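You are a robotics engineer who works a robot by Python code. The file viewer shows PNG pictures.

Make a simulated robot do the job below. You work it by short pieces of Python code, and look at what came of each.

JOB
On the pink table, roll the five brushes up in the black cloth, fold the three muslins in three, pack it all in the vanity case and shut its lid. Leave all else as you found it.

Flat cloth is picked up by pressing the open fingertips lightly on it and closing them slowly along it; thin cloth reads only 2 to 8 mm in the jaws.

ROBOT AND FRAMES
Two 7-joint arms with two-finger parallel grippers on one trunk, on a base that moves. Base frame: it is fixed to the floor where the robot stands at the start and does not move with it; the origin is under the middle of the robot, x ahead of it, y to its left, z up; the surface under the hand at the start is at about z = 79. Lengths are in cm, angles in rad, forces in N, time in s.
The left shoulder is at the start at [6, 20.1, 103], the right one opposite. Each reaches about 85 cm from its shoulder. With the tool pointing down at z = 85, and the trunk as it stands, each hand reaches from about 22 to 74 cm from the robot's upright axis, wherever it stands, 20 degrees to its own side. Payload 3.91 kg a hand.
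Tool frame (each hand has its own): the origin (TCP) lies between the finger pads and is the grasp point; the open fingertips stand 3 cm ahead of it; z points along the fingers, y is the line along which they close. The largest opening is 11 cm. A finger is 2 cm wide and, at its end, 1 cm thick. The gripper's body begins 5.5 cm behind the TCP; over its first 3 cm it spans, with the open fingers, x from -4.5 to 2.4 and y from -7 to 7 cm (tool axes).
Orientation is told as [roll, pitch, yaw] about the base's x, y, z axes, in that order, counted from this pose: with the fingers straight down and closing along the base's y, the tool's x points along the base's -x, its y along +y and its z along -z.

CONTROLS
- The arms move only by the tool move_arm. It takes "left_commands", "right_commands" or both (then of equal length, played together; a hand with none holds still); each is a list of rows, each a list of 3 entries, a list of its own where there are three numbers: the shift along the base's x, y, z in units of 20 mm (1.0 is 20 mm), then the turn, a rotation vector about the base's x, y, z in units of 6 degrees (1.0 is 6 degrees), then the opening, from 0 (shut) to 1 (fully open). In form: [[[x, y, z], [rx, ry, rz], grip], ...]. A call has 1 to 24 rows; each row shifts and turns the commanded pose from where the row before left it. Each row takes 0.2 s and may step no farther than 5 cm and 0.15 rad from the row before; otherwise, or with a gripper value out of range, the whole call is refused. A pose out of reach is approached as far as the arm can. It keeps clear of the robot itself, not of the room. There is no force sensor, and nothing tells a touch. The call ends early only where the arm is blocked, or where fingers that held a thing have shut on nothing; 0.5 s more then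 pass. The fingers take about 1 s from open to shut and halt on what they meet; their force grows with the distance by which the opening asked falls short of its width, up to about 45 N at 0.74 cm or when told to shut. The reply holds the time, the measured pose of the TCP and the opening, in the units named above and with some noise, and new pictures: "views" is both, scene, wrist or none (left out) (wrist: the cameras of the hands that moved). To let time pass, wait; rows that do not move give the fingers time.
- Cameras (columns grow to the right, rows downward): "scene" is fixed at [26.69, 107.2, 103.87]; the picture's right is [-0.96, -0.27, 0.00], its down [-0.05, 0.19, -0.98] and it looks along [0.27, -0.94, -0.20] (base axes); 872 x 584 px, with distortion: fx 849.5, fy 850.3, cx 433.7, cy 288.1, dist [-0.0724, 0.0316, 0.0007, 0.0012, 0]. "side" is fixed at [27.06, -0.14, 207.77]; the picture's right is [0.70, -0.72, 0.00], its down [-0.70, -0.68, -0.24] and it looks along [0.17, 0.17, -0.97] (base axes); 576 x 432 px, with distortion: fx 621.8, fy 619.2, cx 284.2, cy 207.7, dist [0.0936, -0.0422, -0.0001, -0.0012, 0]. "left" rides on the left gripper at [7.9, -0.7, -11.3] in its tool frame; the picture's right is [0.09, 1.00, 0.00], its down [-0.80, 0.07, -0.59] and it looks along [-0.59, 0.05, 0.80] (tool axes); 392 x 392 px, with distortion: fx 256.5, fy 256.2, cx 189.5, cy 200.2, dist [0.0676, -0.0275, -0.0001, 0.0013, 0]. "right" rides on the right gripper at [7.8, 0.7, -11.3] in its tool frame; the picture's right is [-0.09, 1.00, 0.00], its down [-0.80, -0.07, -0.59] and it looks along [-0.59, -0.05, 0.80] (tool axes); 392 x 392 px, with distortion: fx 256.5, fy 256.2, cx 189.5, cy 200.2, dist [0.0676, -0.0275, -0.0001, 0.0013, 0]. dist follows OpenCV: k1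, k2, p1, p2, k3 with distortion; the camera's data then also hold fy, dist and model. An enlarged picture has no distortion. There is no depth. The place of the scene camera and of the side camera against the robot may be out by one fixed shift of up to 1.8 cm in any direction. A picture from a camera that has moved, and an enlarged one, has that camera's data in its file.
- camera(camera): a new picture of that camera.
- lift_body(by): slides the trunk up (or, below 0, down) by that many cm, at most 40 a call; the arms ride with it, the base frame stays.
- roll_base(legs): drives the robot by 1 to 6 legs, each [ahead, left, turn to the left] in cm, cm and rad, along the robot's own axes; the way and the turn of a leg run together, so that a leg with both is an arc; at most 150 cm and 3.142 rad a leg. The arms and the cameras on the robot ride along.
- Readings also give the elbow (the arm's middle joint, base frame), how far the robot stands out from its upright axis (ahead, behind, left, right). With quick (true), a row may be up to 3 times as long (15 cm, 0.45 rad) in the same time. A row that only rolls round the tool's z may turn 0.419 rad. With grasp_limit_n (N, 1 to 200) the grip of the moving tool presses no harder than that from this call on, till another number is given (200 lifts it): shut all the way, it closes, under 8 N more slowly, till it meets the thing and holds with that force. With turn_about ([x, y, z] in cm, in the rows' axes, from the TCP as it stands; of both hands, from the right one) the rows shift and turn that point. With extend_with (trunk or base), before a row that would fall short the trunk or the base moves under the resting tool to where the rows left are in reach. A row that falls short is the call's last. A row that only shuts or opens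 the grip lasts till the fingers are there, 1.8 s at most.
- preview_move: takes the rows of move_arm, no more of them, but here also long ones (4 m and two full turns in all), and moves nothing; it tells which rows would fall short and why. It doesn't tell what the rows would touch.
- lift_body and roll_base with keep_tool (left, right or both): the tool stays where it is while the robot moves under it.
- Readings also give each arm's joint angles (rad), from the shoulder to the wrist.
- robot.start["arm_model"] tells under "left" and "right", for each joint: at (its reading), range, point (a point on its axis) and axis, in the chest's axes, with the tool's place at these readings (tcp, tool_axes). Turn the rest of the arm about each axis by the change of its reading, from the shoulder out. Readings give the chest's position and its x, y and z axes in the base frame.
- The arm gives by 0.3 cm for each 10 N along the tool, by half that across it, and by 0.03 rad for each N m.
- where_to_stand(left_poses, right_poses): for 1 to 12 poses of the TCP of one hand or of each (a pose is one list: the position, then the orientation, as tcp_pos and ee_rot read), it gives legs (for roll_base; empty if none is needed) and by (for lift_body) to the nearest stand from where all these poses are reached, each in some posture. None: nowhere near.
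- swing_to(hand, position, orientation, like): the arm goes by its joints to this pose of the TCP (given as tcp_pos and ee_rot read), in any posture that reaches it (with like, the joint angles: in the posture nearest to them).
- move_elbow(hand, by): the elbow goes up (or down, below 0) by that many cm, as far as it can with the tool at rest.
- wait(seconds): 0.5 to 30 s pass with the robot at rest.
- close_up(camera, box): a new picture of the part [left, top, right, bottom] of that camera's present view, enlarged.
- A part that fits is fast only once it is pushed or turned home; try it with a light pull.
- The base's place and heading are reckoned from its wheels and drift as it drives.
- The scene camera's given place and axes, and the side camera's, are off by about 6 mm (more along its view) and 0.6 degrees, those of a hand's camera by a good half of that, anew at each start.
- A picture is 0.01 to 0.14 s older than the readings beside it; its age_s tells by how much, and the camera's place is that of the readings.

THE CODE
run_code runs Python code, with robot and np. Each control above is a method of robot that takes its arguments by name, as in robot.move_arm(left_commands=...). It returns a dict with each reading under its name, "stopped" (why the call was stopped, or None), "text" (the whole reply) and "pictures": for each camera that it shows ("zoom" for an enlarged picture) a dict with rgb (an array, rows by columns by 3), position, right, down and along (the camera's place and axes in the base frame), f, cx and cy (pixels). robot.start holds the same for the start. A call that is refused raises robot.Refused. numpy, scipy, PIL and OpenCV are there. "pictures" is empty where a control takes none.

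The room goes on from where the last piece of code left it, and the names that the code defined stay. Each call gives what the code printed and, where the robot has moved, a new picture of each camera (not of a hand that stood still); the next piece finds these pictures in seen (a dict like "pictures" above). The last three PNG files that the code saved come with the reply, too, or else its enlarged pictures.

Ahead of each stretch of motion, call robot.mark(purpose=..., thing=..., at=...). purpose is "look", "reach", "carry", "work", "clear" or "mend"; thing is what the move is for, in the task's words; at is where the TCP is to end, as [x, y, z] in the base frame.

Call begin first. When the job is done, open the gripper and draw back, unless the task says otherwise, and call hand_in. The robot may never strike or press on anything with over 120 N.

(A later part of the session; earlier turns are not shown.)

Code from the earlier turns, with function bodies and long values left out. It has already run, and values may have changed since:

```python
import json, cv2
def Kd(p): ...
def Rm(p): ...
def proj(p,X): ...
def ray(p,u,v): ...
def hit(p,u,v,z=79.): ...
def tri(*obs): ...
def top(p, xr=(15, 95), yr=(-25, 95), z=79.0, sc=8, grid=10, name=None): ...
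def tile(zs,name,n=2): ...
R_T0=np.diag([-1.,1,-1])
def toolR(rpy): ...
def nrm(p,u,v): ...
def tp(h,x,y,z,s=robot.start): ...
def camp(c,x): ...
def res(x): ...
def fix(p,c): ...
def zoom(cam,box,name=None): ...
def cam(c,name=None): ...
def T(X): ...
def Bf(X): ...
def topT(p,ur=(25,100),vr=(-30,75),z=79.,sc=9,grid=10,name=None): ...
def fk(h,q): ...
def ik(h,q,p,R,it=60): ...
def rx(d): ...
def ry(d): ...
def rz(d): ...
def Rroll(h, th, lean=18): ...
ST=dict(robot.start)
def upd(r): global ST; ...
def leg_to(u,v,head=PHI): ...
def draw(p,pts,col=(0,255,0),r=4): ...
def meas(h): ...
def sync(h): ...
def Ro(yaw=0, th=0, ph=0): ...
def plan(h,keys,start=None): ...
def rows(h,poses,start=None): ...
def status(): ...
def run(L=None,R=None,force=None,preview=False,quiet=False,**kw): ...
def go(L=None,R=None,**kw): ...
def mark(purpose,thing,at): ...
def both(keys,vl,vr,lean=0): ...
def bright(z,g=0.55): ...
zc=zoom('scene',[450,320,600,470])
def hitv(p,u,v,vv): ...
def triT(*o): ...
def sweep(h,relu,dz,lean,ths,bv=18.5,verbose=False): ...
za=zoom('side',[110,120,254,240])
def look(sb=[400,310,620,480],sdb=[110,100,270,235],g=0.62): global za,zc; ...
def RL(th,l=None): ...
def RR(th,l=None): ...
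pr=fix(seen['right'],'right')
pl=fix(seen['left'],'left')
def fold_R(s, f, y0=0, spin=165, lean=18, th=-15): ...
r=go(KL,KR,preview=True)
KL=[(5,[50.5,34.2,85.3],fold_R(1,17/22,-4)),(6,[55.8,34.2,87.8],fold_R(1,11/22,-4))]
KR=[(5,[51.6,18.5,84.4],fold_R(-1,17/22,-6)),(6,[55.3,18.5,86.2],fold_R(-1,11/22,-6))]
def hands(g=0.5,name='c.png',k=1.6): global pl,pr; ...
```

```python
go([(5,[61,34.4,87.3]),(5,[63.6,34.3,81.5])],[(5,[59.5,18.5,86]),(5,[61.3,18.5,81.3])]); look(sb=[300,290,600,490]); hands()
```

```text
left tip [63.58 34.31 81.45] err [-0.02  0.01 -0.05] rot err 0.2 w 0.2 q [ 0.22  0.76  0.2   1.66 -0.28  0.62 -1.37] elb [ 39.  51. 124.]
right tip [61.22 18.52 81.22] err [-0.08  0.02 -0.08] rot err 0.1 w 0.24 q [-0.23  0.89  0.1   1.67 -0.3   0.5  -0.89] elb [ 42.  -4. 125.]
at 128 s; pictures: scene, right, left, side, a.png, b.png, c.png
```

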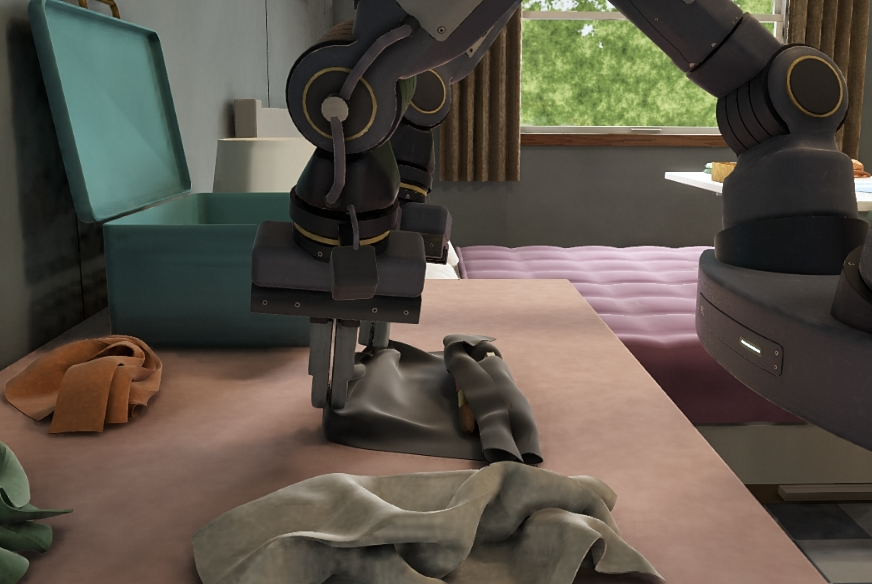

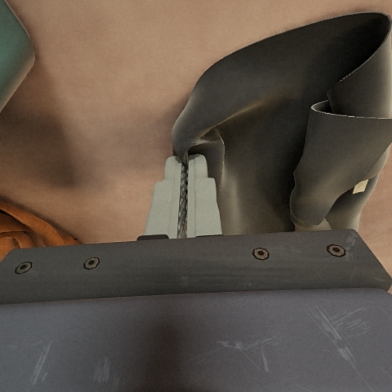

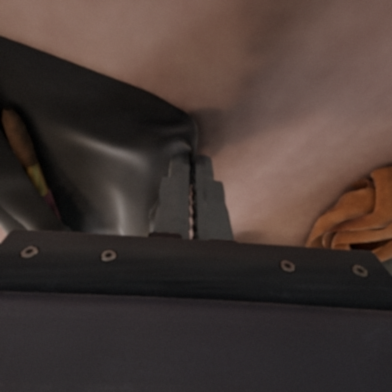

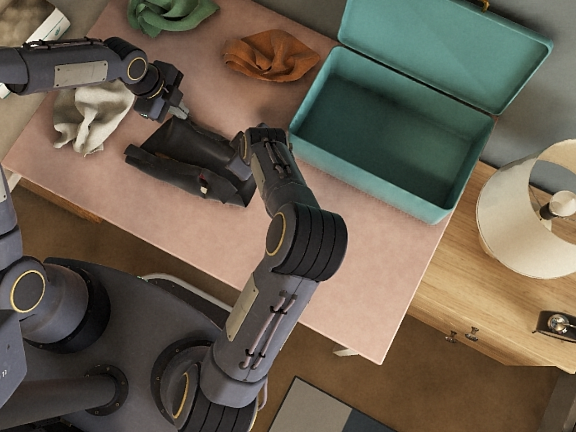

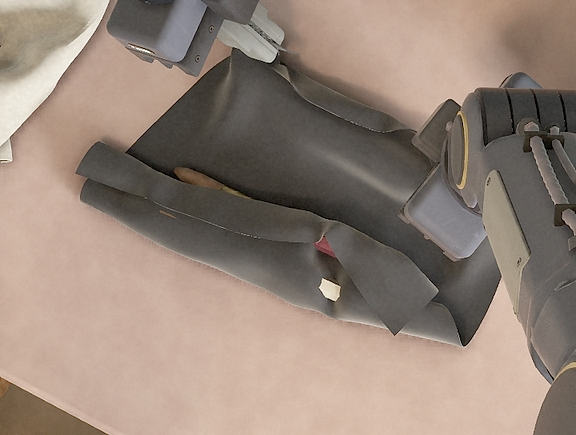

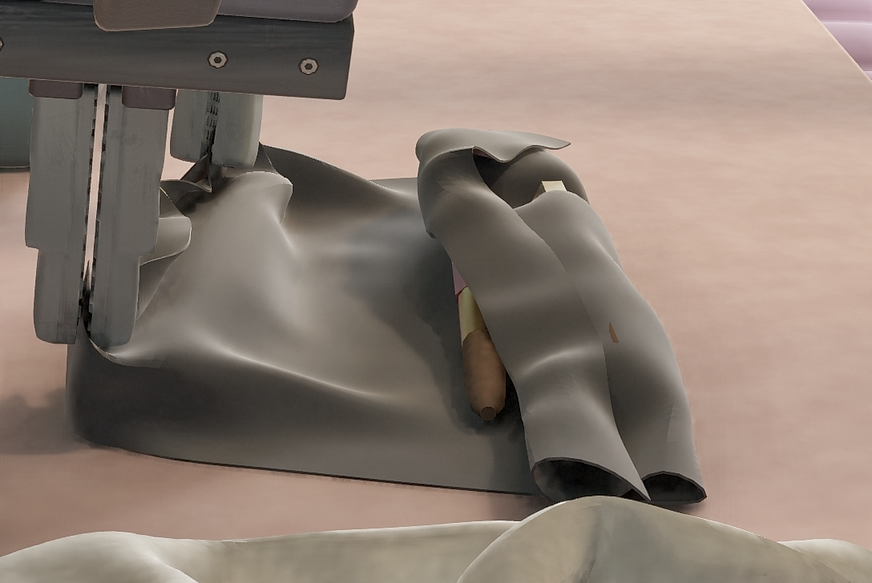

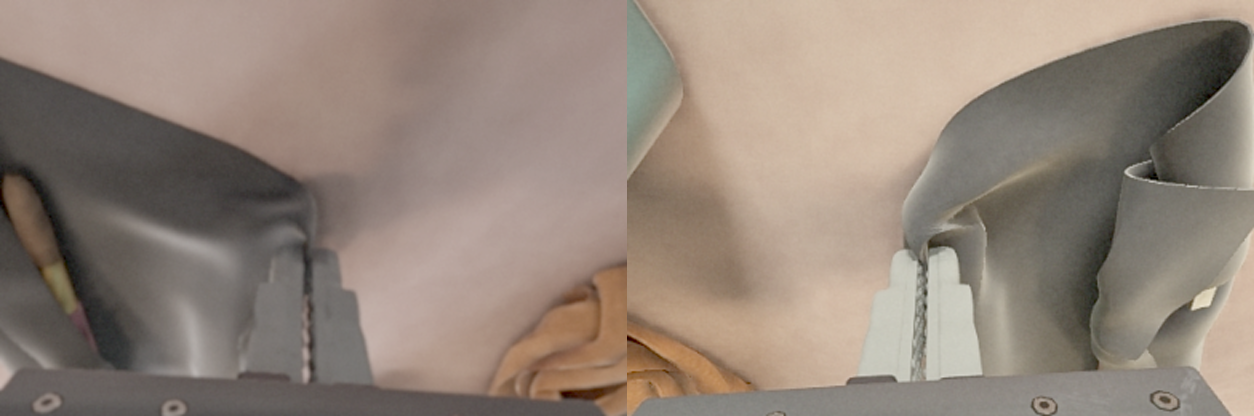

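```python
def curve(pa,A,pb,Bp):
    Bp=np.array(Bp,float); t=np.linspace(0,len(Bp)-1,200); Bi=np.stack([np.interp(t,np.arange(len(Bp)),Bp[:,k]) for k in(0,1)],1)
    out=[]
    for a in A:
        best=min((tri((pa,*a),(pb,*b)) for b in Bi),key=lambda r:r[1][0]); out.append((T(best[0]),best[1][0]))
    return out
for X,e in curve(za,[(77,172),(110,184),(150,197),(190,216),(230,232),(280,240),(310,243)],zc,[(650,500),(625,460),(608,410),(603,340),(585,295),(555,250),(515,207)]): print(X,e)
print('R corner',triT((za,394,336),(zc,571,143)),triT((za,394,336),(pr,391,118)))
print('cream poke',triT((za,330,289),(zc,552,186)),'pink tip',triT((za,175,172),(zc,487,412)))
print('brown poke',triT((za,168,214),(zc,612,332)))
for X,e in curve(za,[(100,143),(150,168),(200,187),(260,205),(330,222),(380,245)],zc,[(530,470),(525,400),(495,340),(460,270),(425,220),(415,150)]): print('crease',X,e)
for X,e in curve(za,[(80,203),(150,232),(220,268),(300,310),(380,328),(460,346)],zc,[(706,495),(695,420),(675,350),(635,280),(600,215),(575,170)]): print('rear',X,e)
```

```text
[50.26 41.82 79.85] 0.0
[50.55 39.41 79.91] 0.0
[50.7  36.02 81.47] 0.0
[50.8  33.05 81.42] 0.0
[51.08 30.19 81.38] 0.0
[52.03 26.88 81.84] 0.0
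[52.48 25.11 81.69] 0.3
R corner (array([49.9 , 17.25, 81.45]), [0.0, 0.0]) (array([50.22, 17.61, 80.51]), [0.22, 0.22])
cream poke (array([50.81, 22.45, 81.48]), [0.1, 0.1]) pink tip (array([53.45, 36.12, 79.57]), [0.09, 0.09])
brown poke (array([50.3 , 34.51, 81.1 ]), [0.01, 0.01])
crease [52.75 41.37 80.21] 0.08
crease [52.68 37.5  80.26] 0.0
crease [53.06 33.86 80.32] 0.01
crease [53.74 29.59 80.69] 0.01
crease [54.77 24.8  81.1 ] 0.01
crease [54.88 21.08 81.31] 0.0
rear [48.65 40.71 79.31] 0.07
rear [48.75 35.03 80.77] 0.0
rear [48.83 29.86 80.28] 0.01
rear [48.89 23.94 79.71] 0.0
rear [49.95 18.44 80.9 ] 0.09
rear [50.51 13.57 79.75] 1.1
at 128 s; pictures: none, as the robot has not moved
```

```python
mark('mend','black cloth',[49,26.5,83.5])
go([(11,[64.8,34.3,79.7],Ro(-4))],[(11,[62.3,18.4,79.7],Ro(-6))],quiet=True)
go([(1,None,None,1.8)],[(1,None,None,1.8)],force=200,quiet=True)
go([(3,[64.3,34.3,83.8]),(6,[50,32.8,84.2],Ro(0,0,10),0),(2,[48.9,32.7,83])],[(3,[62,18.4,83.8]),(6,[50,20.2,84.6],Ro(0,0,-10),0),(2,[48.7,20.2,83.4])])
look(sb=[280,290,600,490]); hands()
```

```text
left tip [48.87 32.69 82.98] err [-0.03 -0.01 -0.02] rot err 0.4 w 0.0 q [-0.37  0.54 -0.36  2.11 -0.    0.52  0.07] elb [ 33.  42. 132.]
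right tip [48.58 20.23 83.3 ] err [-0.12  0.03 -0.1 ] rot err 0.3 w 0.0 q [-0.78  0.78 -0.32  1.93  0.14  0.55  0.41] elb [ 33.   5. 131.]
at 139 s; pictures: scene, right, left, side, a.png, b.png, c.png
```

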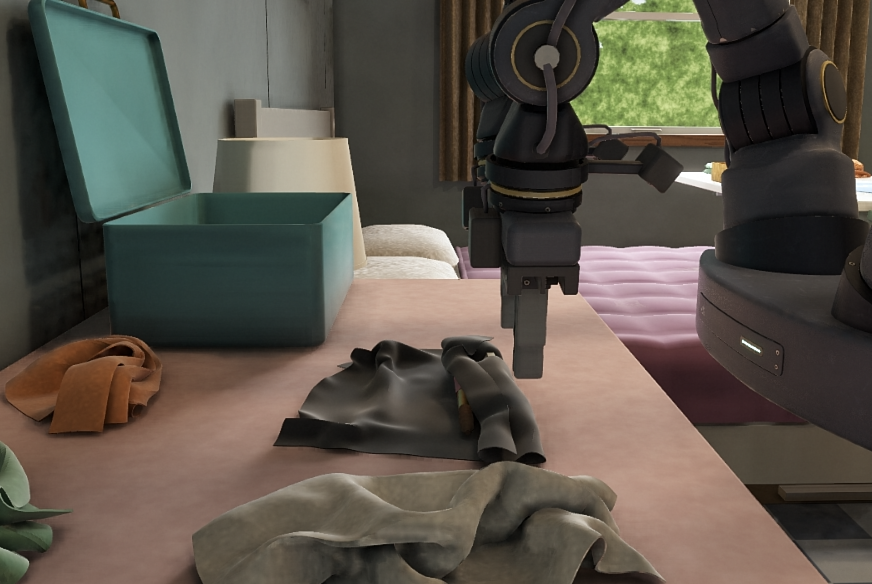

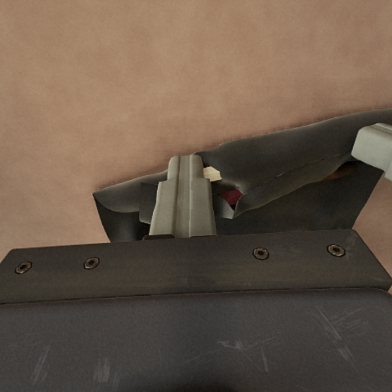

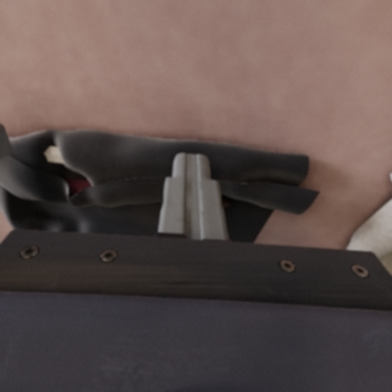

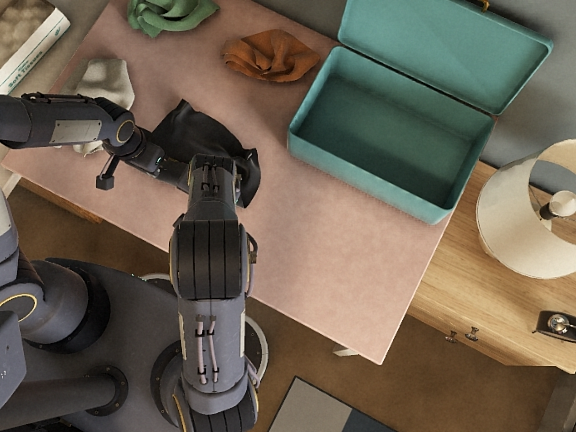

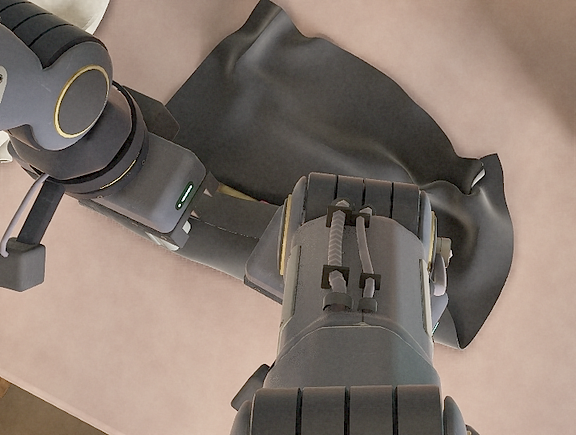

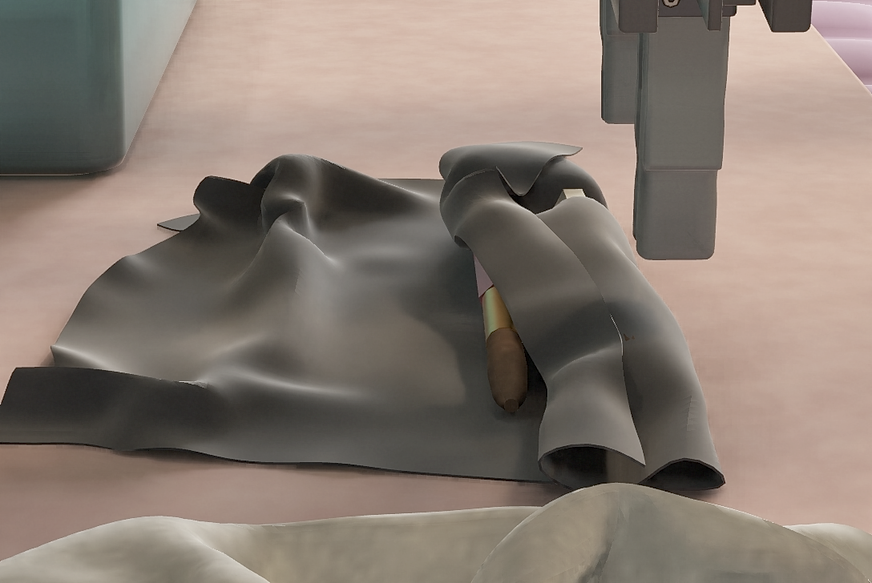

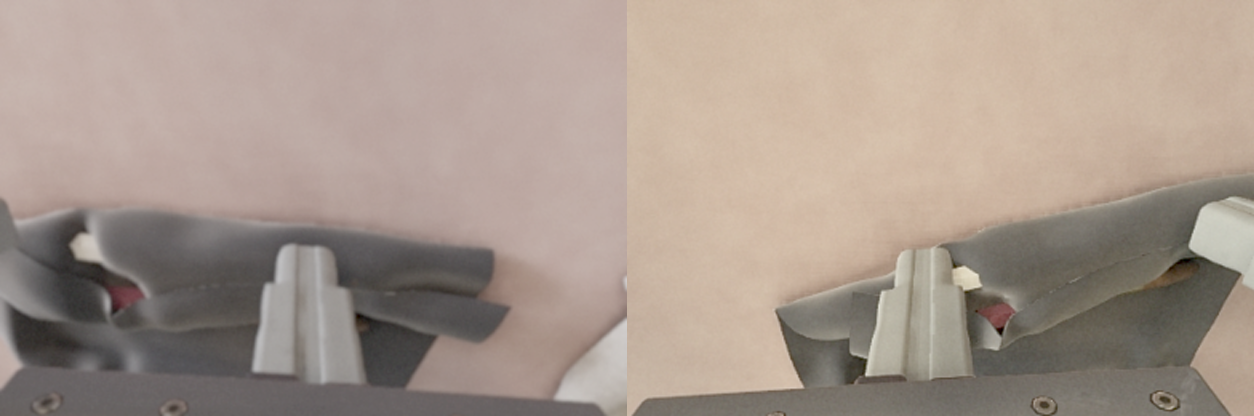

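```python
go([(3,[49.3,32.7,81.4]),(5,[53.0,32.7,81.3]),(3,[55.2,32.7,80.5]),(2,[57,32.7,80.0])],[(3,[48.8,20.2,81.8]),(5,[54.2,20.2,81.8]),(3,[56.6,20.2,80.9]),(2,[58.2,20.2,80.4])])
look(sb=[280,290,600,490]); hands()
```

```text
left tip [56.93 32.92 80.87] err [-0.07  0.22  0.87] rot err 0.5 w 0.0 q [-0.27  0.74 -0.33  1.8   0.06  0.64 -0.01] elb [ 39.  41. 129.]
right tip [58.   20.28 80.64] err [-0.2   0.08  0.24] rot err 0.3 w 0.0 q [-0.6   0.97 -0.29  1.59  0.13  0.68  0.31] elb [ 40.   6. 126.]
at 144 s; pictures: scene, right, left, side, a.png, b.png, c.png
```

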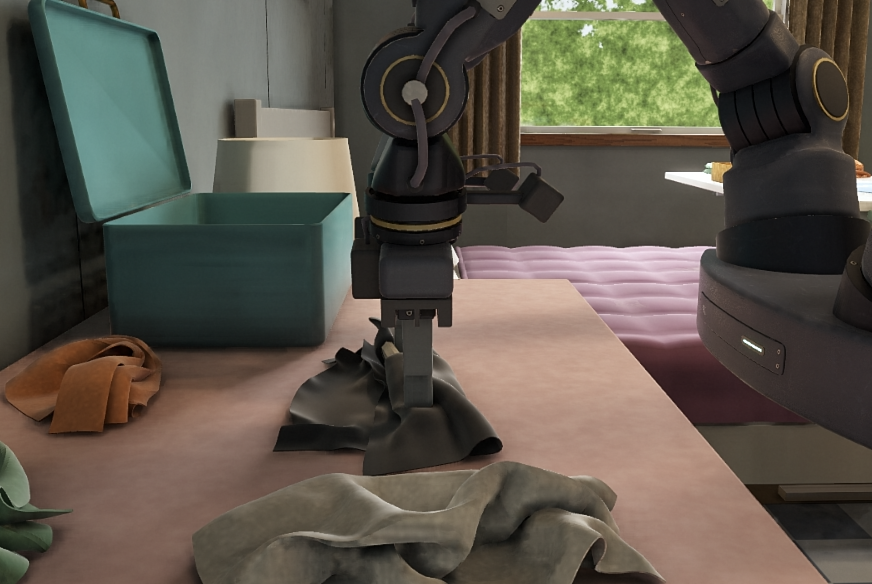

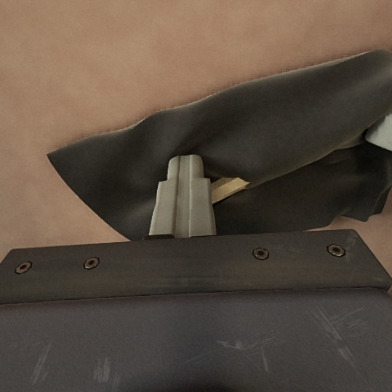

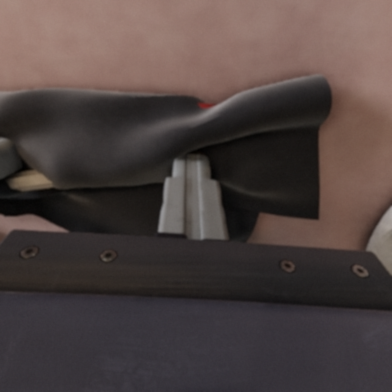

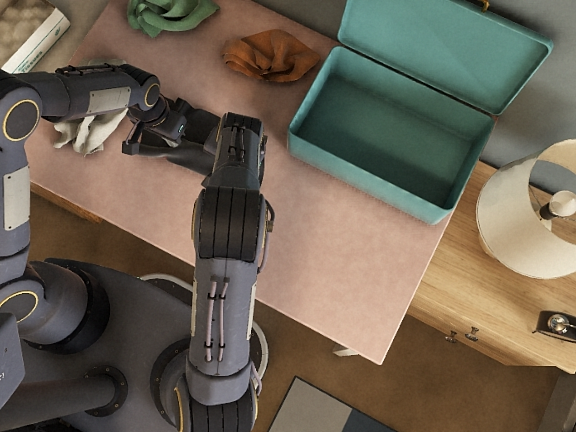

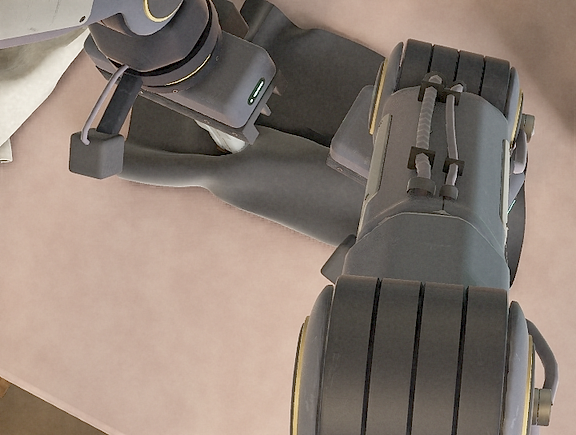

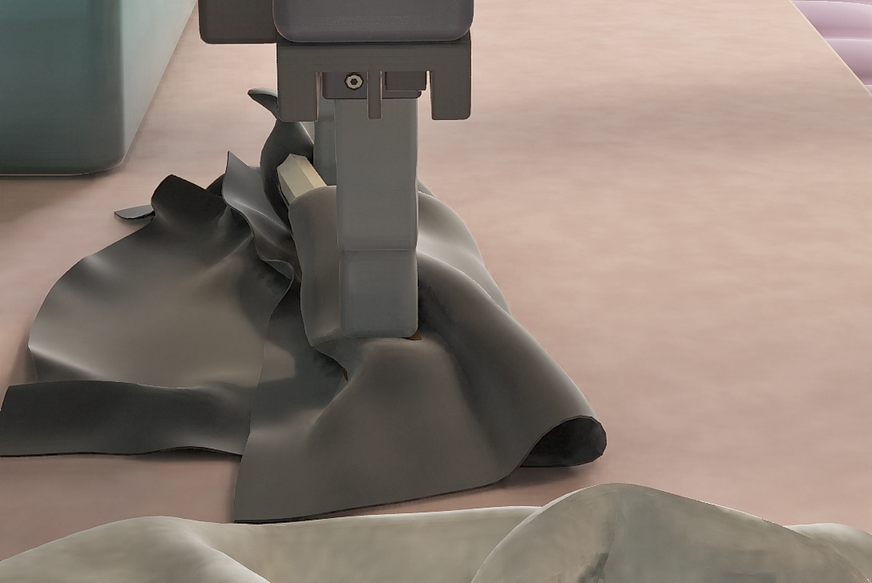

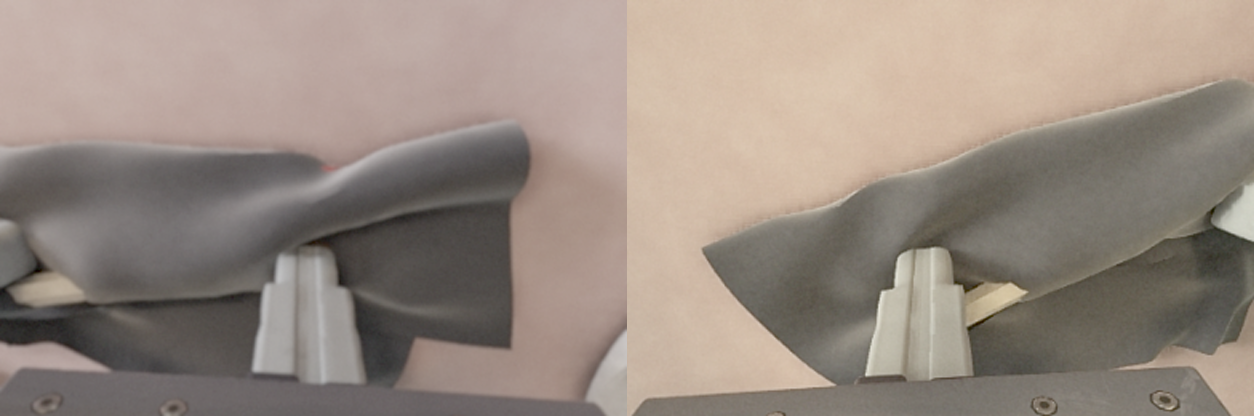

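```python
go([(4,[56.9,32.8,83.3])],[(4,[57.9,20.2,83.3])])
look(sb=[270,290,570,490],sdb=[115,90,275,225]); hands()
```

```text
left tip [56.86 32.84 83.32] err [-0.04  0.04  0.02] rot err 0.3 w 0.0 q [-0.31  0.68 -0.34  1.81  0.05  0.68  0.01] elb [ 37.  41. 130.]
right tip [57.75 20.15 83.21] err [-0.15 -0.05 -0.09] rot err 0.3 w 0.0 q [-0.63  0.91 -0.31  1.61  0.12  0.73  0.33] elb [ 38.   5. 128.]
at 149 s; pictures: scene, right, left, side, a.png, b.png, c.png
```

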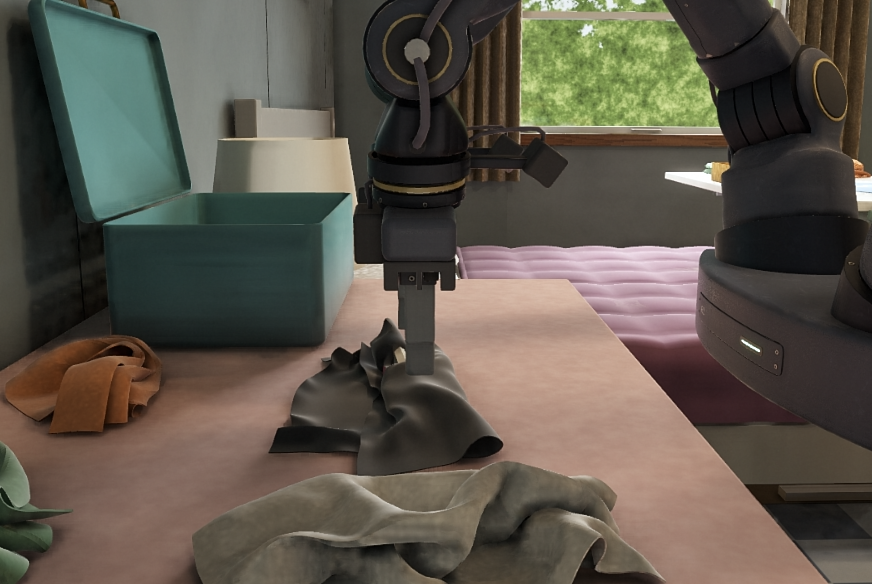

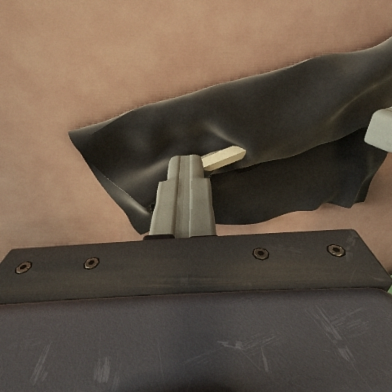

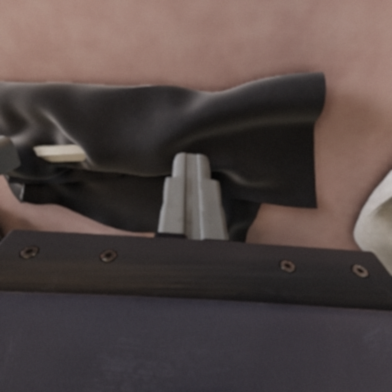

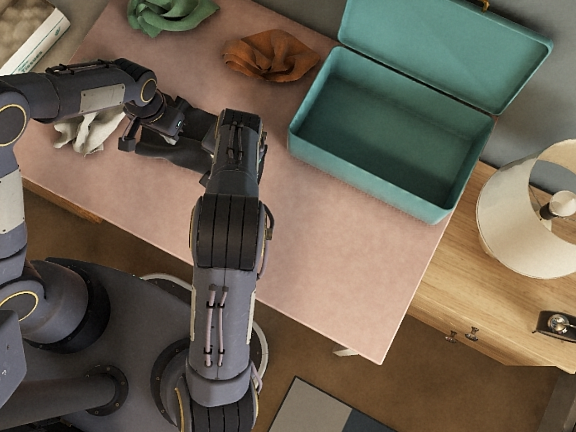

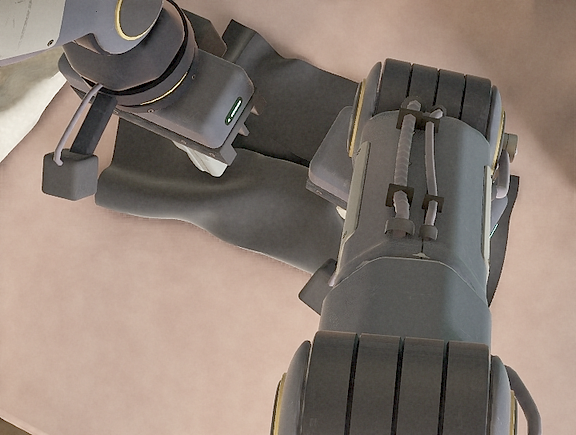

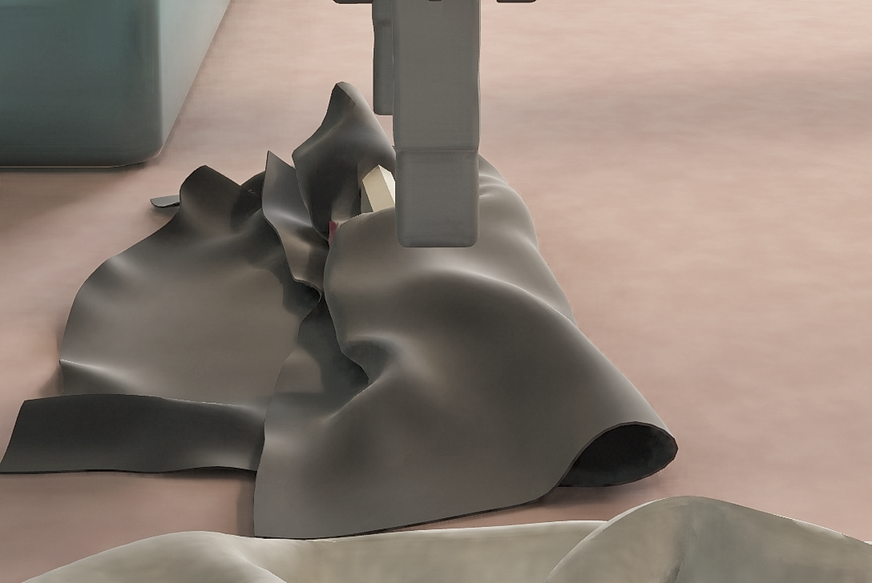

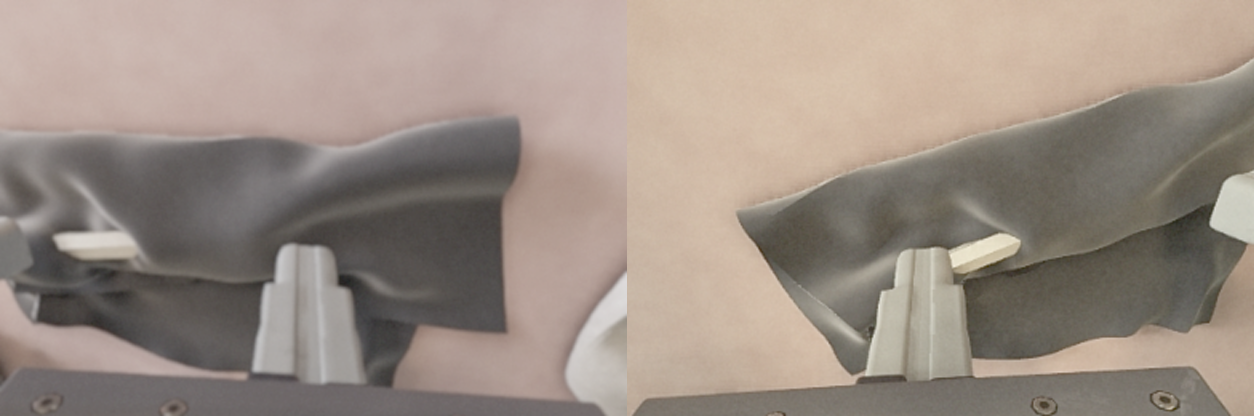

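```python
go([(3,[57.2,31.8,81.1]),(3,[55.5,31.8,81.1])],[(3,[57.6,20.4,80.95]),(3,[55.9,20.4,80.95])])
go([(7,[51.2,31.8,81.15])],[(7,[51.6,20.4,81.0])])
look(sb=[270,290,570,490],sdb=[115,90,275,225]); hands()
```

```text
left tip [55.42 31.86 81.13] err [-0.08  0.06  0.03] rot err 0.3 w 0.0 q [-0.31  0.71 -0.33  1.87  0.06  0.59  0.02] elb [ 38.  41. 129.]
right tip [55.77 20.42 80.87] err [-0.13  0.02 -0.08] rot err 0.3 w 0.0 q [-0.64  0.93 -0.29  1.68  0.13  0.63  0.34] elb [ 38.   6. 128.]
left tip [51.16 31.82 81.15] err [-0.04  0.02  0.  ] rot err 0.3 w 0.0 q [-0.34  0.64 -0.34  2.03  0.04  0.51  0.04] elb [ 36.  41. 131.]
right tip [51.42 20.44 80.94] err [-0.18  0.04 -0.06] rot err 0.4 w 0.0 q [-0.7   0.87 -0.29  1.84  0.13  0.54  0.38] elb [ 36.   6. 129.]
at 152 s; pictures: scene, right, left, side, a.png, b.png, c.png
```

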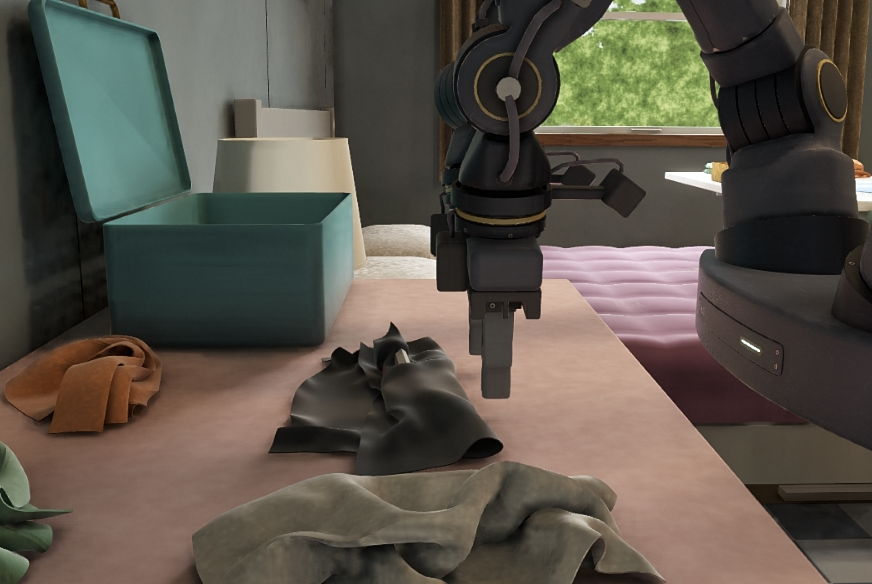

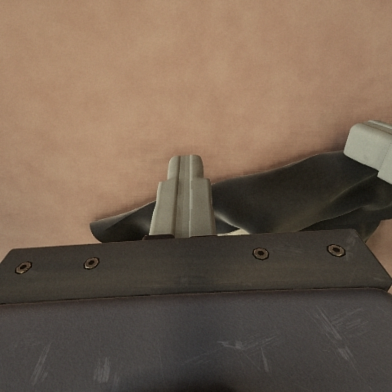

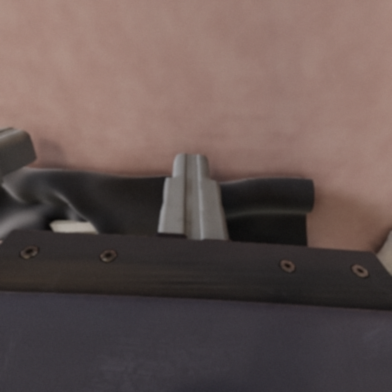

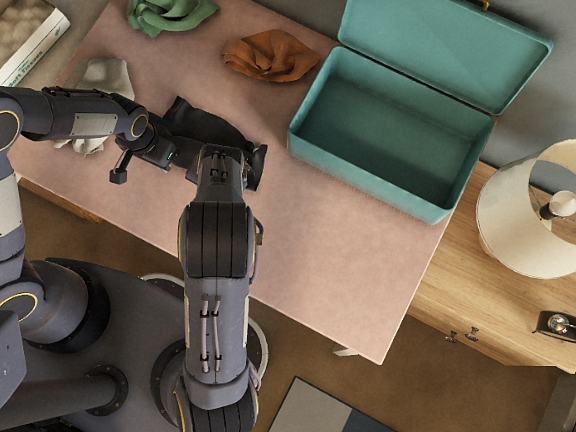

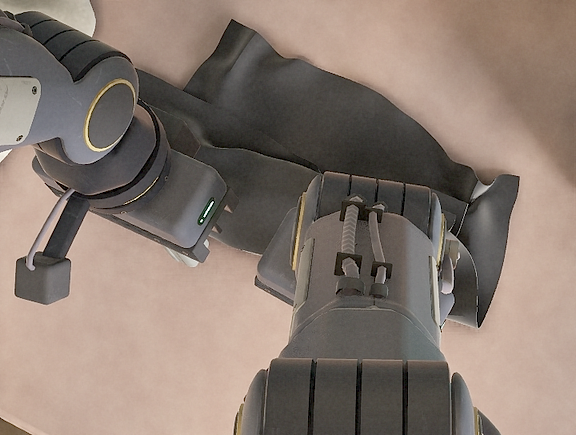

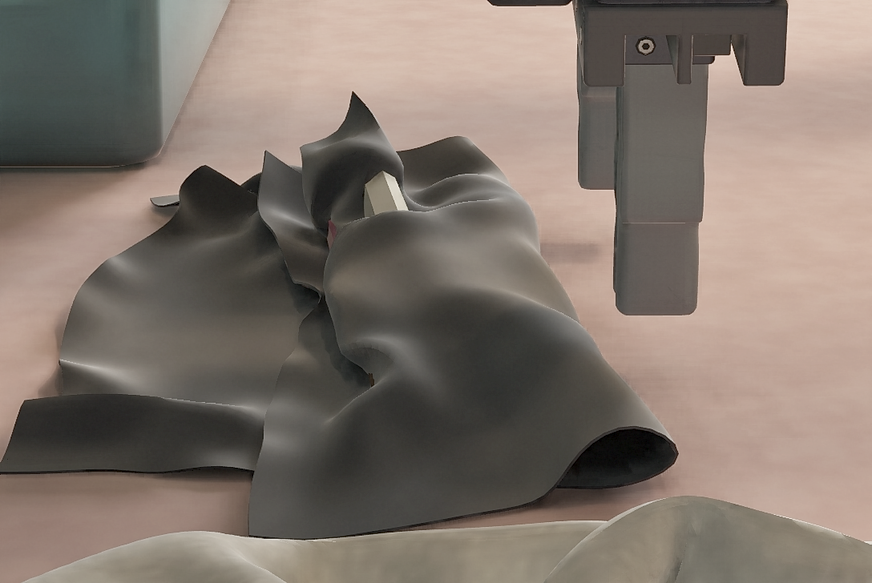

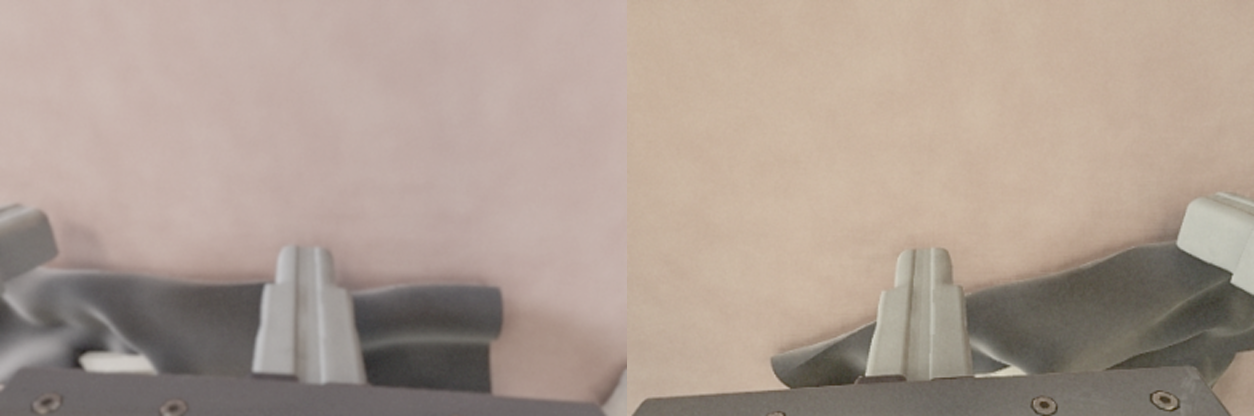

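```python
for uv in[(233,19),(255,35),(280,57),(445,148),(475,172),(500,176),(519,176),(507,240),(477,328),(183,88),(140,70)]: print(uv,T(hit(za,*uv,79.3)),T(hit(za,*uv,80.5)))
print('L fin top',triT((za,256,33),(zc,24,401)),'L corner',triT((za,233,19),(zc,0,470)))
print('R fin',triT((za,505,176),(zc,205,166)),triT((za,487,190),(zc,205,166)),triT((za,478,180),(zc,150,200)))
mark('reach','black cloth',[64,26,79])
go([(3,[52,32,84]),(6,[64.6,35,83.5],Ro(-4),5)],[(3,[52,20,85]),(6,[61.5,17,85],Ro(-6),5)])
look(sb=[240,290,540,490],sdb=[115,90,275,225]); hands()
```

```text
(233, 19) [67.37 38.57 79.3 ] [66.98 38.12 80.5 ]
(255, 35) [67.04 36.64 79.3 ] [66.66 36.21 80.5 ]
(280, 57) [66.43 34.32 79.3 ] [66.05 33.91 80.5 ]
(445, 148) [65.85 21.17 79.3 ] [65.48 20.89 80.5 ]
(475, 172) [65.28 18.56 79.3 ] [64.92 18.3  80.5 ]
(500, 176) [65.81 16.93 79.3 ] [65.44 16.69 80.5 ]
(519, 176) [66.41 15.8  79.3 ] [66.03 15.57 80.5 ]
(507, 240) [62.04 14.38 79.3 ] [61.7  14.16 80.5 ]
(477, 328) [55.73 13.26 79.3 ] [55.46 13.05 80.5 ]
(183, 88) [61.38 39.03 79.3 ] [61.05 38.58 80.5 ]
(140, 70) [61.15 42.3  79.3 ] [60.83 41.81 80.5 ]
L fin top (array([67.04, 36.41, 80.01]), [0.06, 0.06]) L corner (array([67.37, 38.61, 79.15]), [0.05, 0.05])
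R fin (array([65.06, 16.34, 80.6 ]), [0.49, 0.49]) (array([64.34, 16.99, 80.58]), [0.19, 0.19]) (array([65.51, 18.11, 79.63]), [0.7, 0.7])
left tip [64.56 35.09 83.44] err [-0.04  0.09 -0.06] rot err 0.3 w 4.97 q [-0.34  0.85 -0.4   1.49 -0.07  0.87  0.05] elb [ 41.  38. 127.]
right tip [61.35 16.99 84.95] err [-0.15 -0.01 -0.05] rot err 0.3 w 4.97 q [-0.7   0.97 -0.45  1.44  0.06  0.93  0.47] elb [ 38.   8. 127.]
at 155 s; pictures: scene, right, left, side, a.png, b.png, c.png
```

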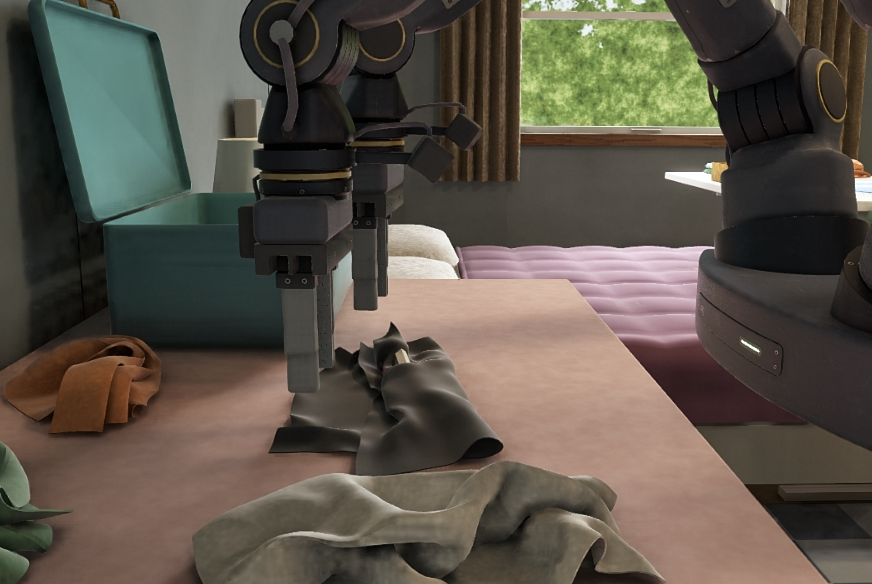

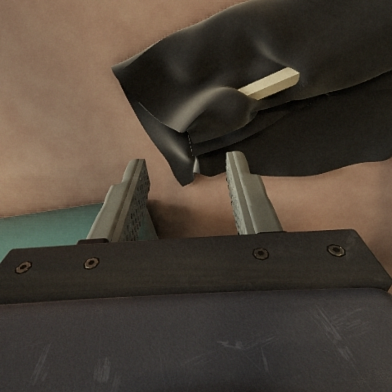

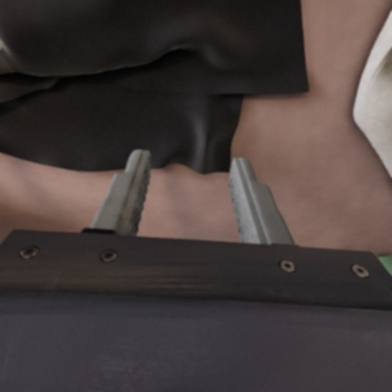

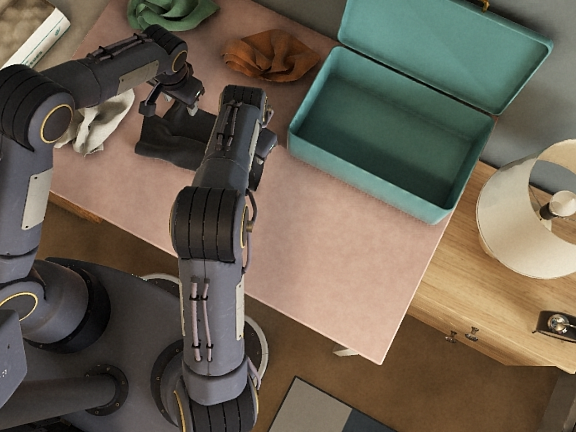

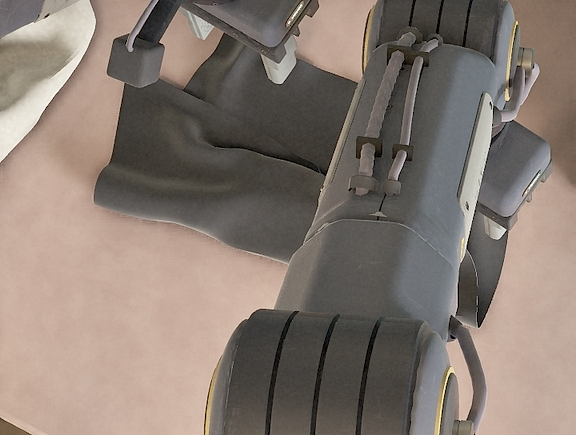

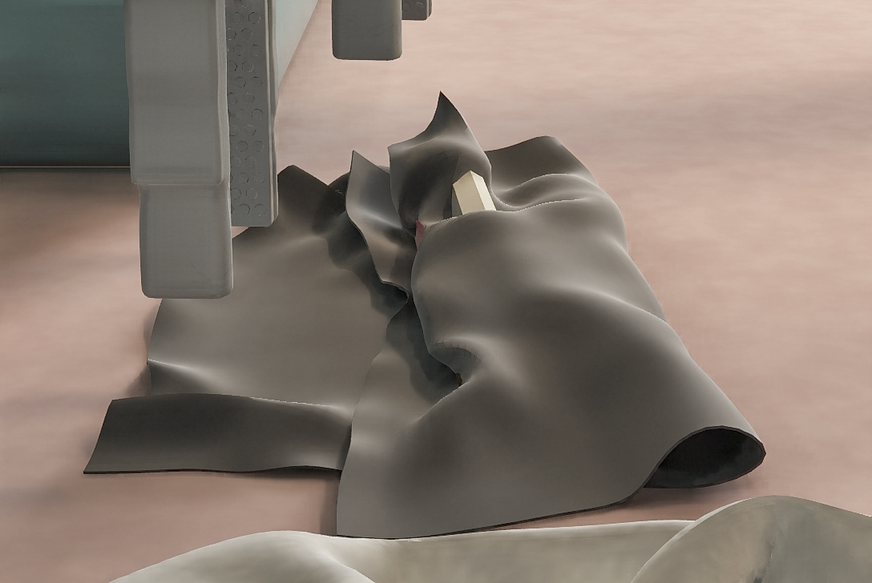

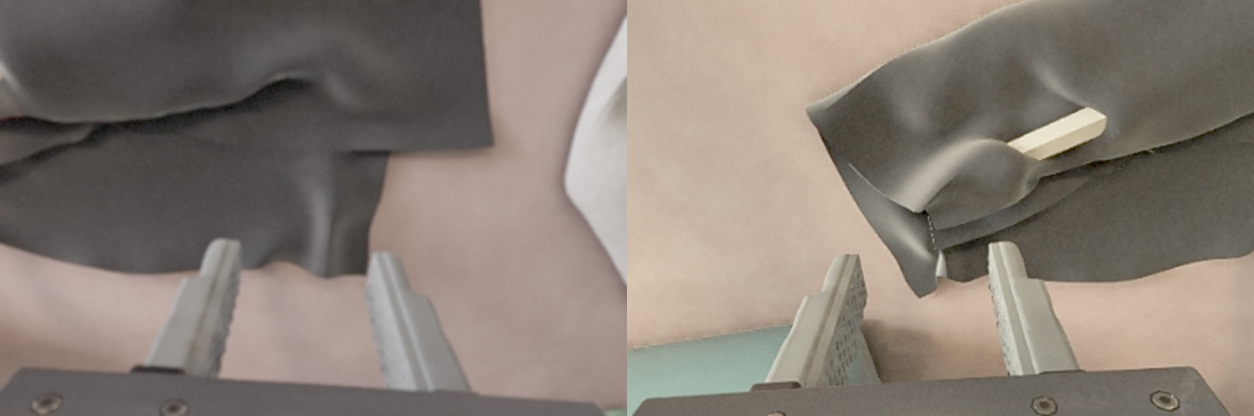

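```python
go([(4,[66,36.5,79.02],Ro(-2),3.6)],[(5,[64.4,17.0,79.02],Ro(0,0,3),3.4)],quiet=True)
go([(1,None,None,0)],[(1,None,None,0)],force=20)
hands()
```

```text
left tip [66.   36.06 79.2 ] err [-0.   -0.44  0.18] rot err 0.4 w 0.19 q [-0.27  0.95 -0.38  1.44 -0.05  0.8   0.04] elb [ 43.  38. 124.]
right tip [64.3  17.48 79.15] err [-0.1   0.48  0.13] rot err 0.7 w 0.23 q [-0.63  1.15 -0.42  1.3   0.03  0.89  0.38] elb [ 41.  10. 122.]
at 158 s; pictures: scene, right, left, side, c.png
```

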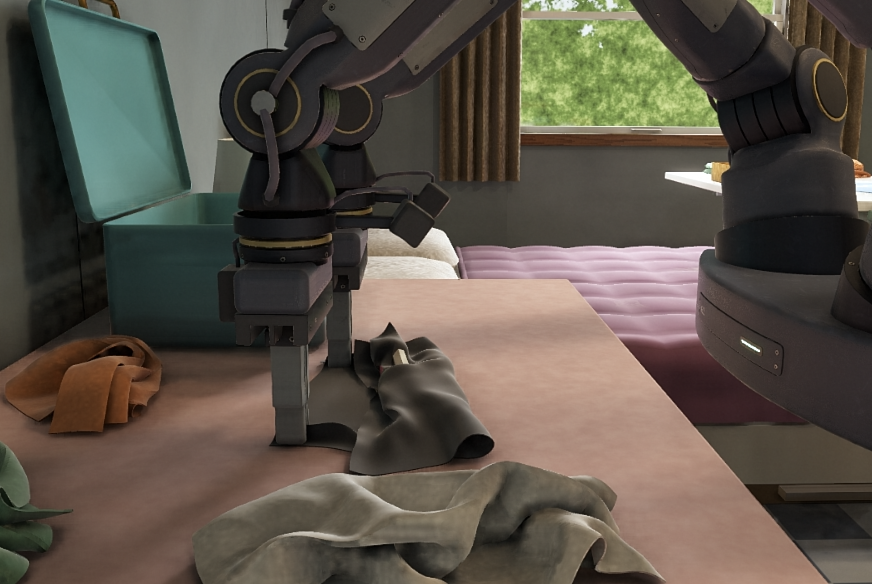

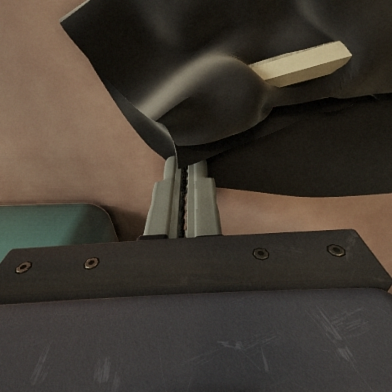

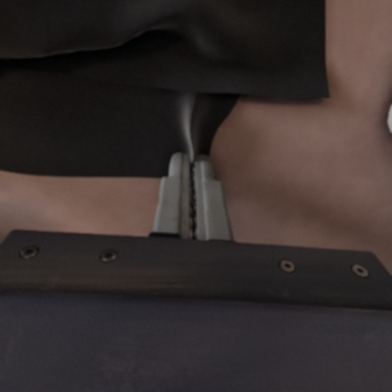

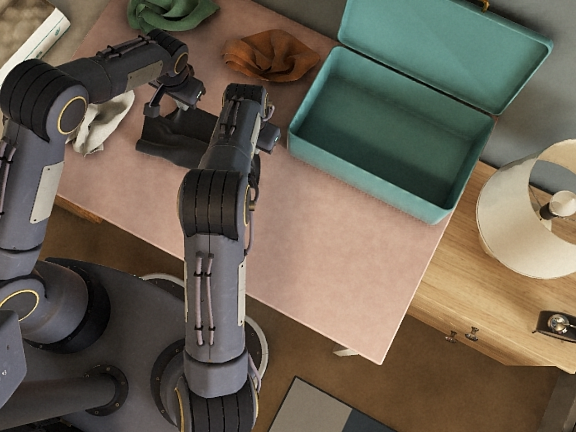

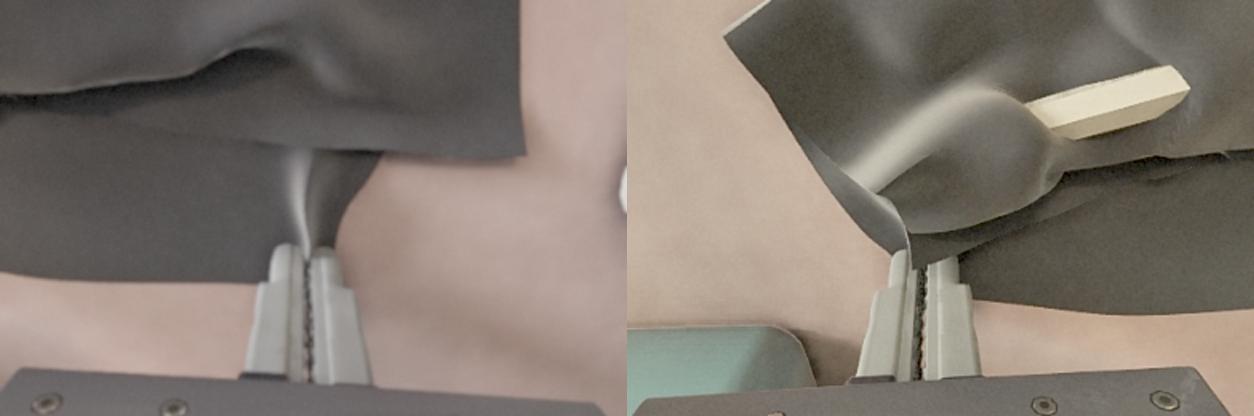

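```python
mark('work','black cloth',[60,26.8,89])
def FR(s,yaw,th=0,lean=0): return ry(th)@rx(-s*lean)@rz(-s*yaw)@R_T0
go([(2,[65.8,35.8,79.9],FR(1,10)),(5,[64.3,35.8,84.5],FR(1,40)),(5,[62,35.8,88.0],FR(1,70))],[(2,[64.3,17.8,79.9],FR(-1,8,0,-3)),(5,[63.2,17.9,83.9],FR(-1,40,0,-3)),(5,[61.2,18,87.2],FR(-1,70))])
look(sb=[300,260,600,490],sdb=[115,90,275,225]); hands()
```

```text
left tip [61.96 35.47 87.99] err [-0.04 -0.33 -0.01] rot err 0.9 w 0.21 q [-0.2   0.67 -0.13  1.58 -0.31  0.95 -0.93] elb [ 37.  43. 129.]
right tip [61.09 18.47 87.26] err [-0.11  0.47  0.06] rot err 0.6 w 0.24 q [-0.53  0.9  -0.12  1.42 -0.26  0.99 -0.62] elb [ 39.   3. 127.]
at 162 s; pictures: scene, right, left, side, a.png, b.png, c.png
```

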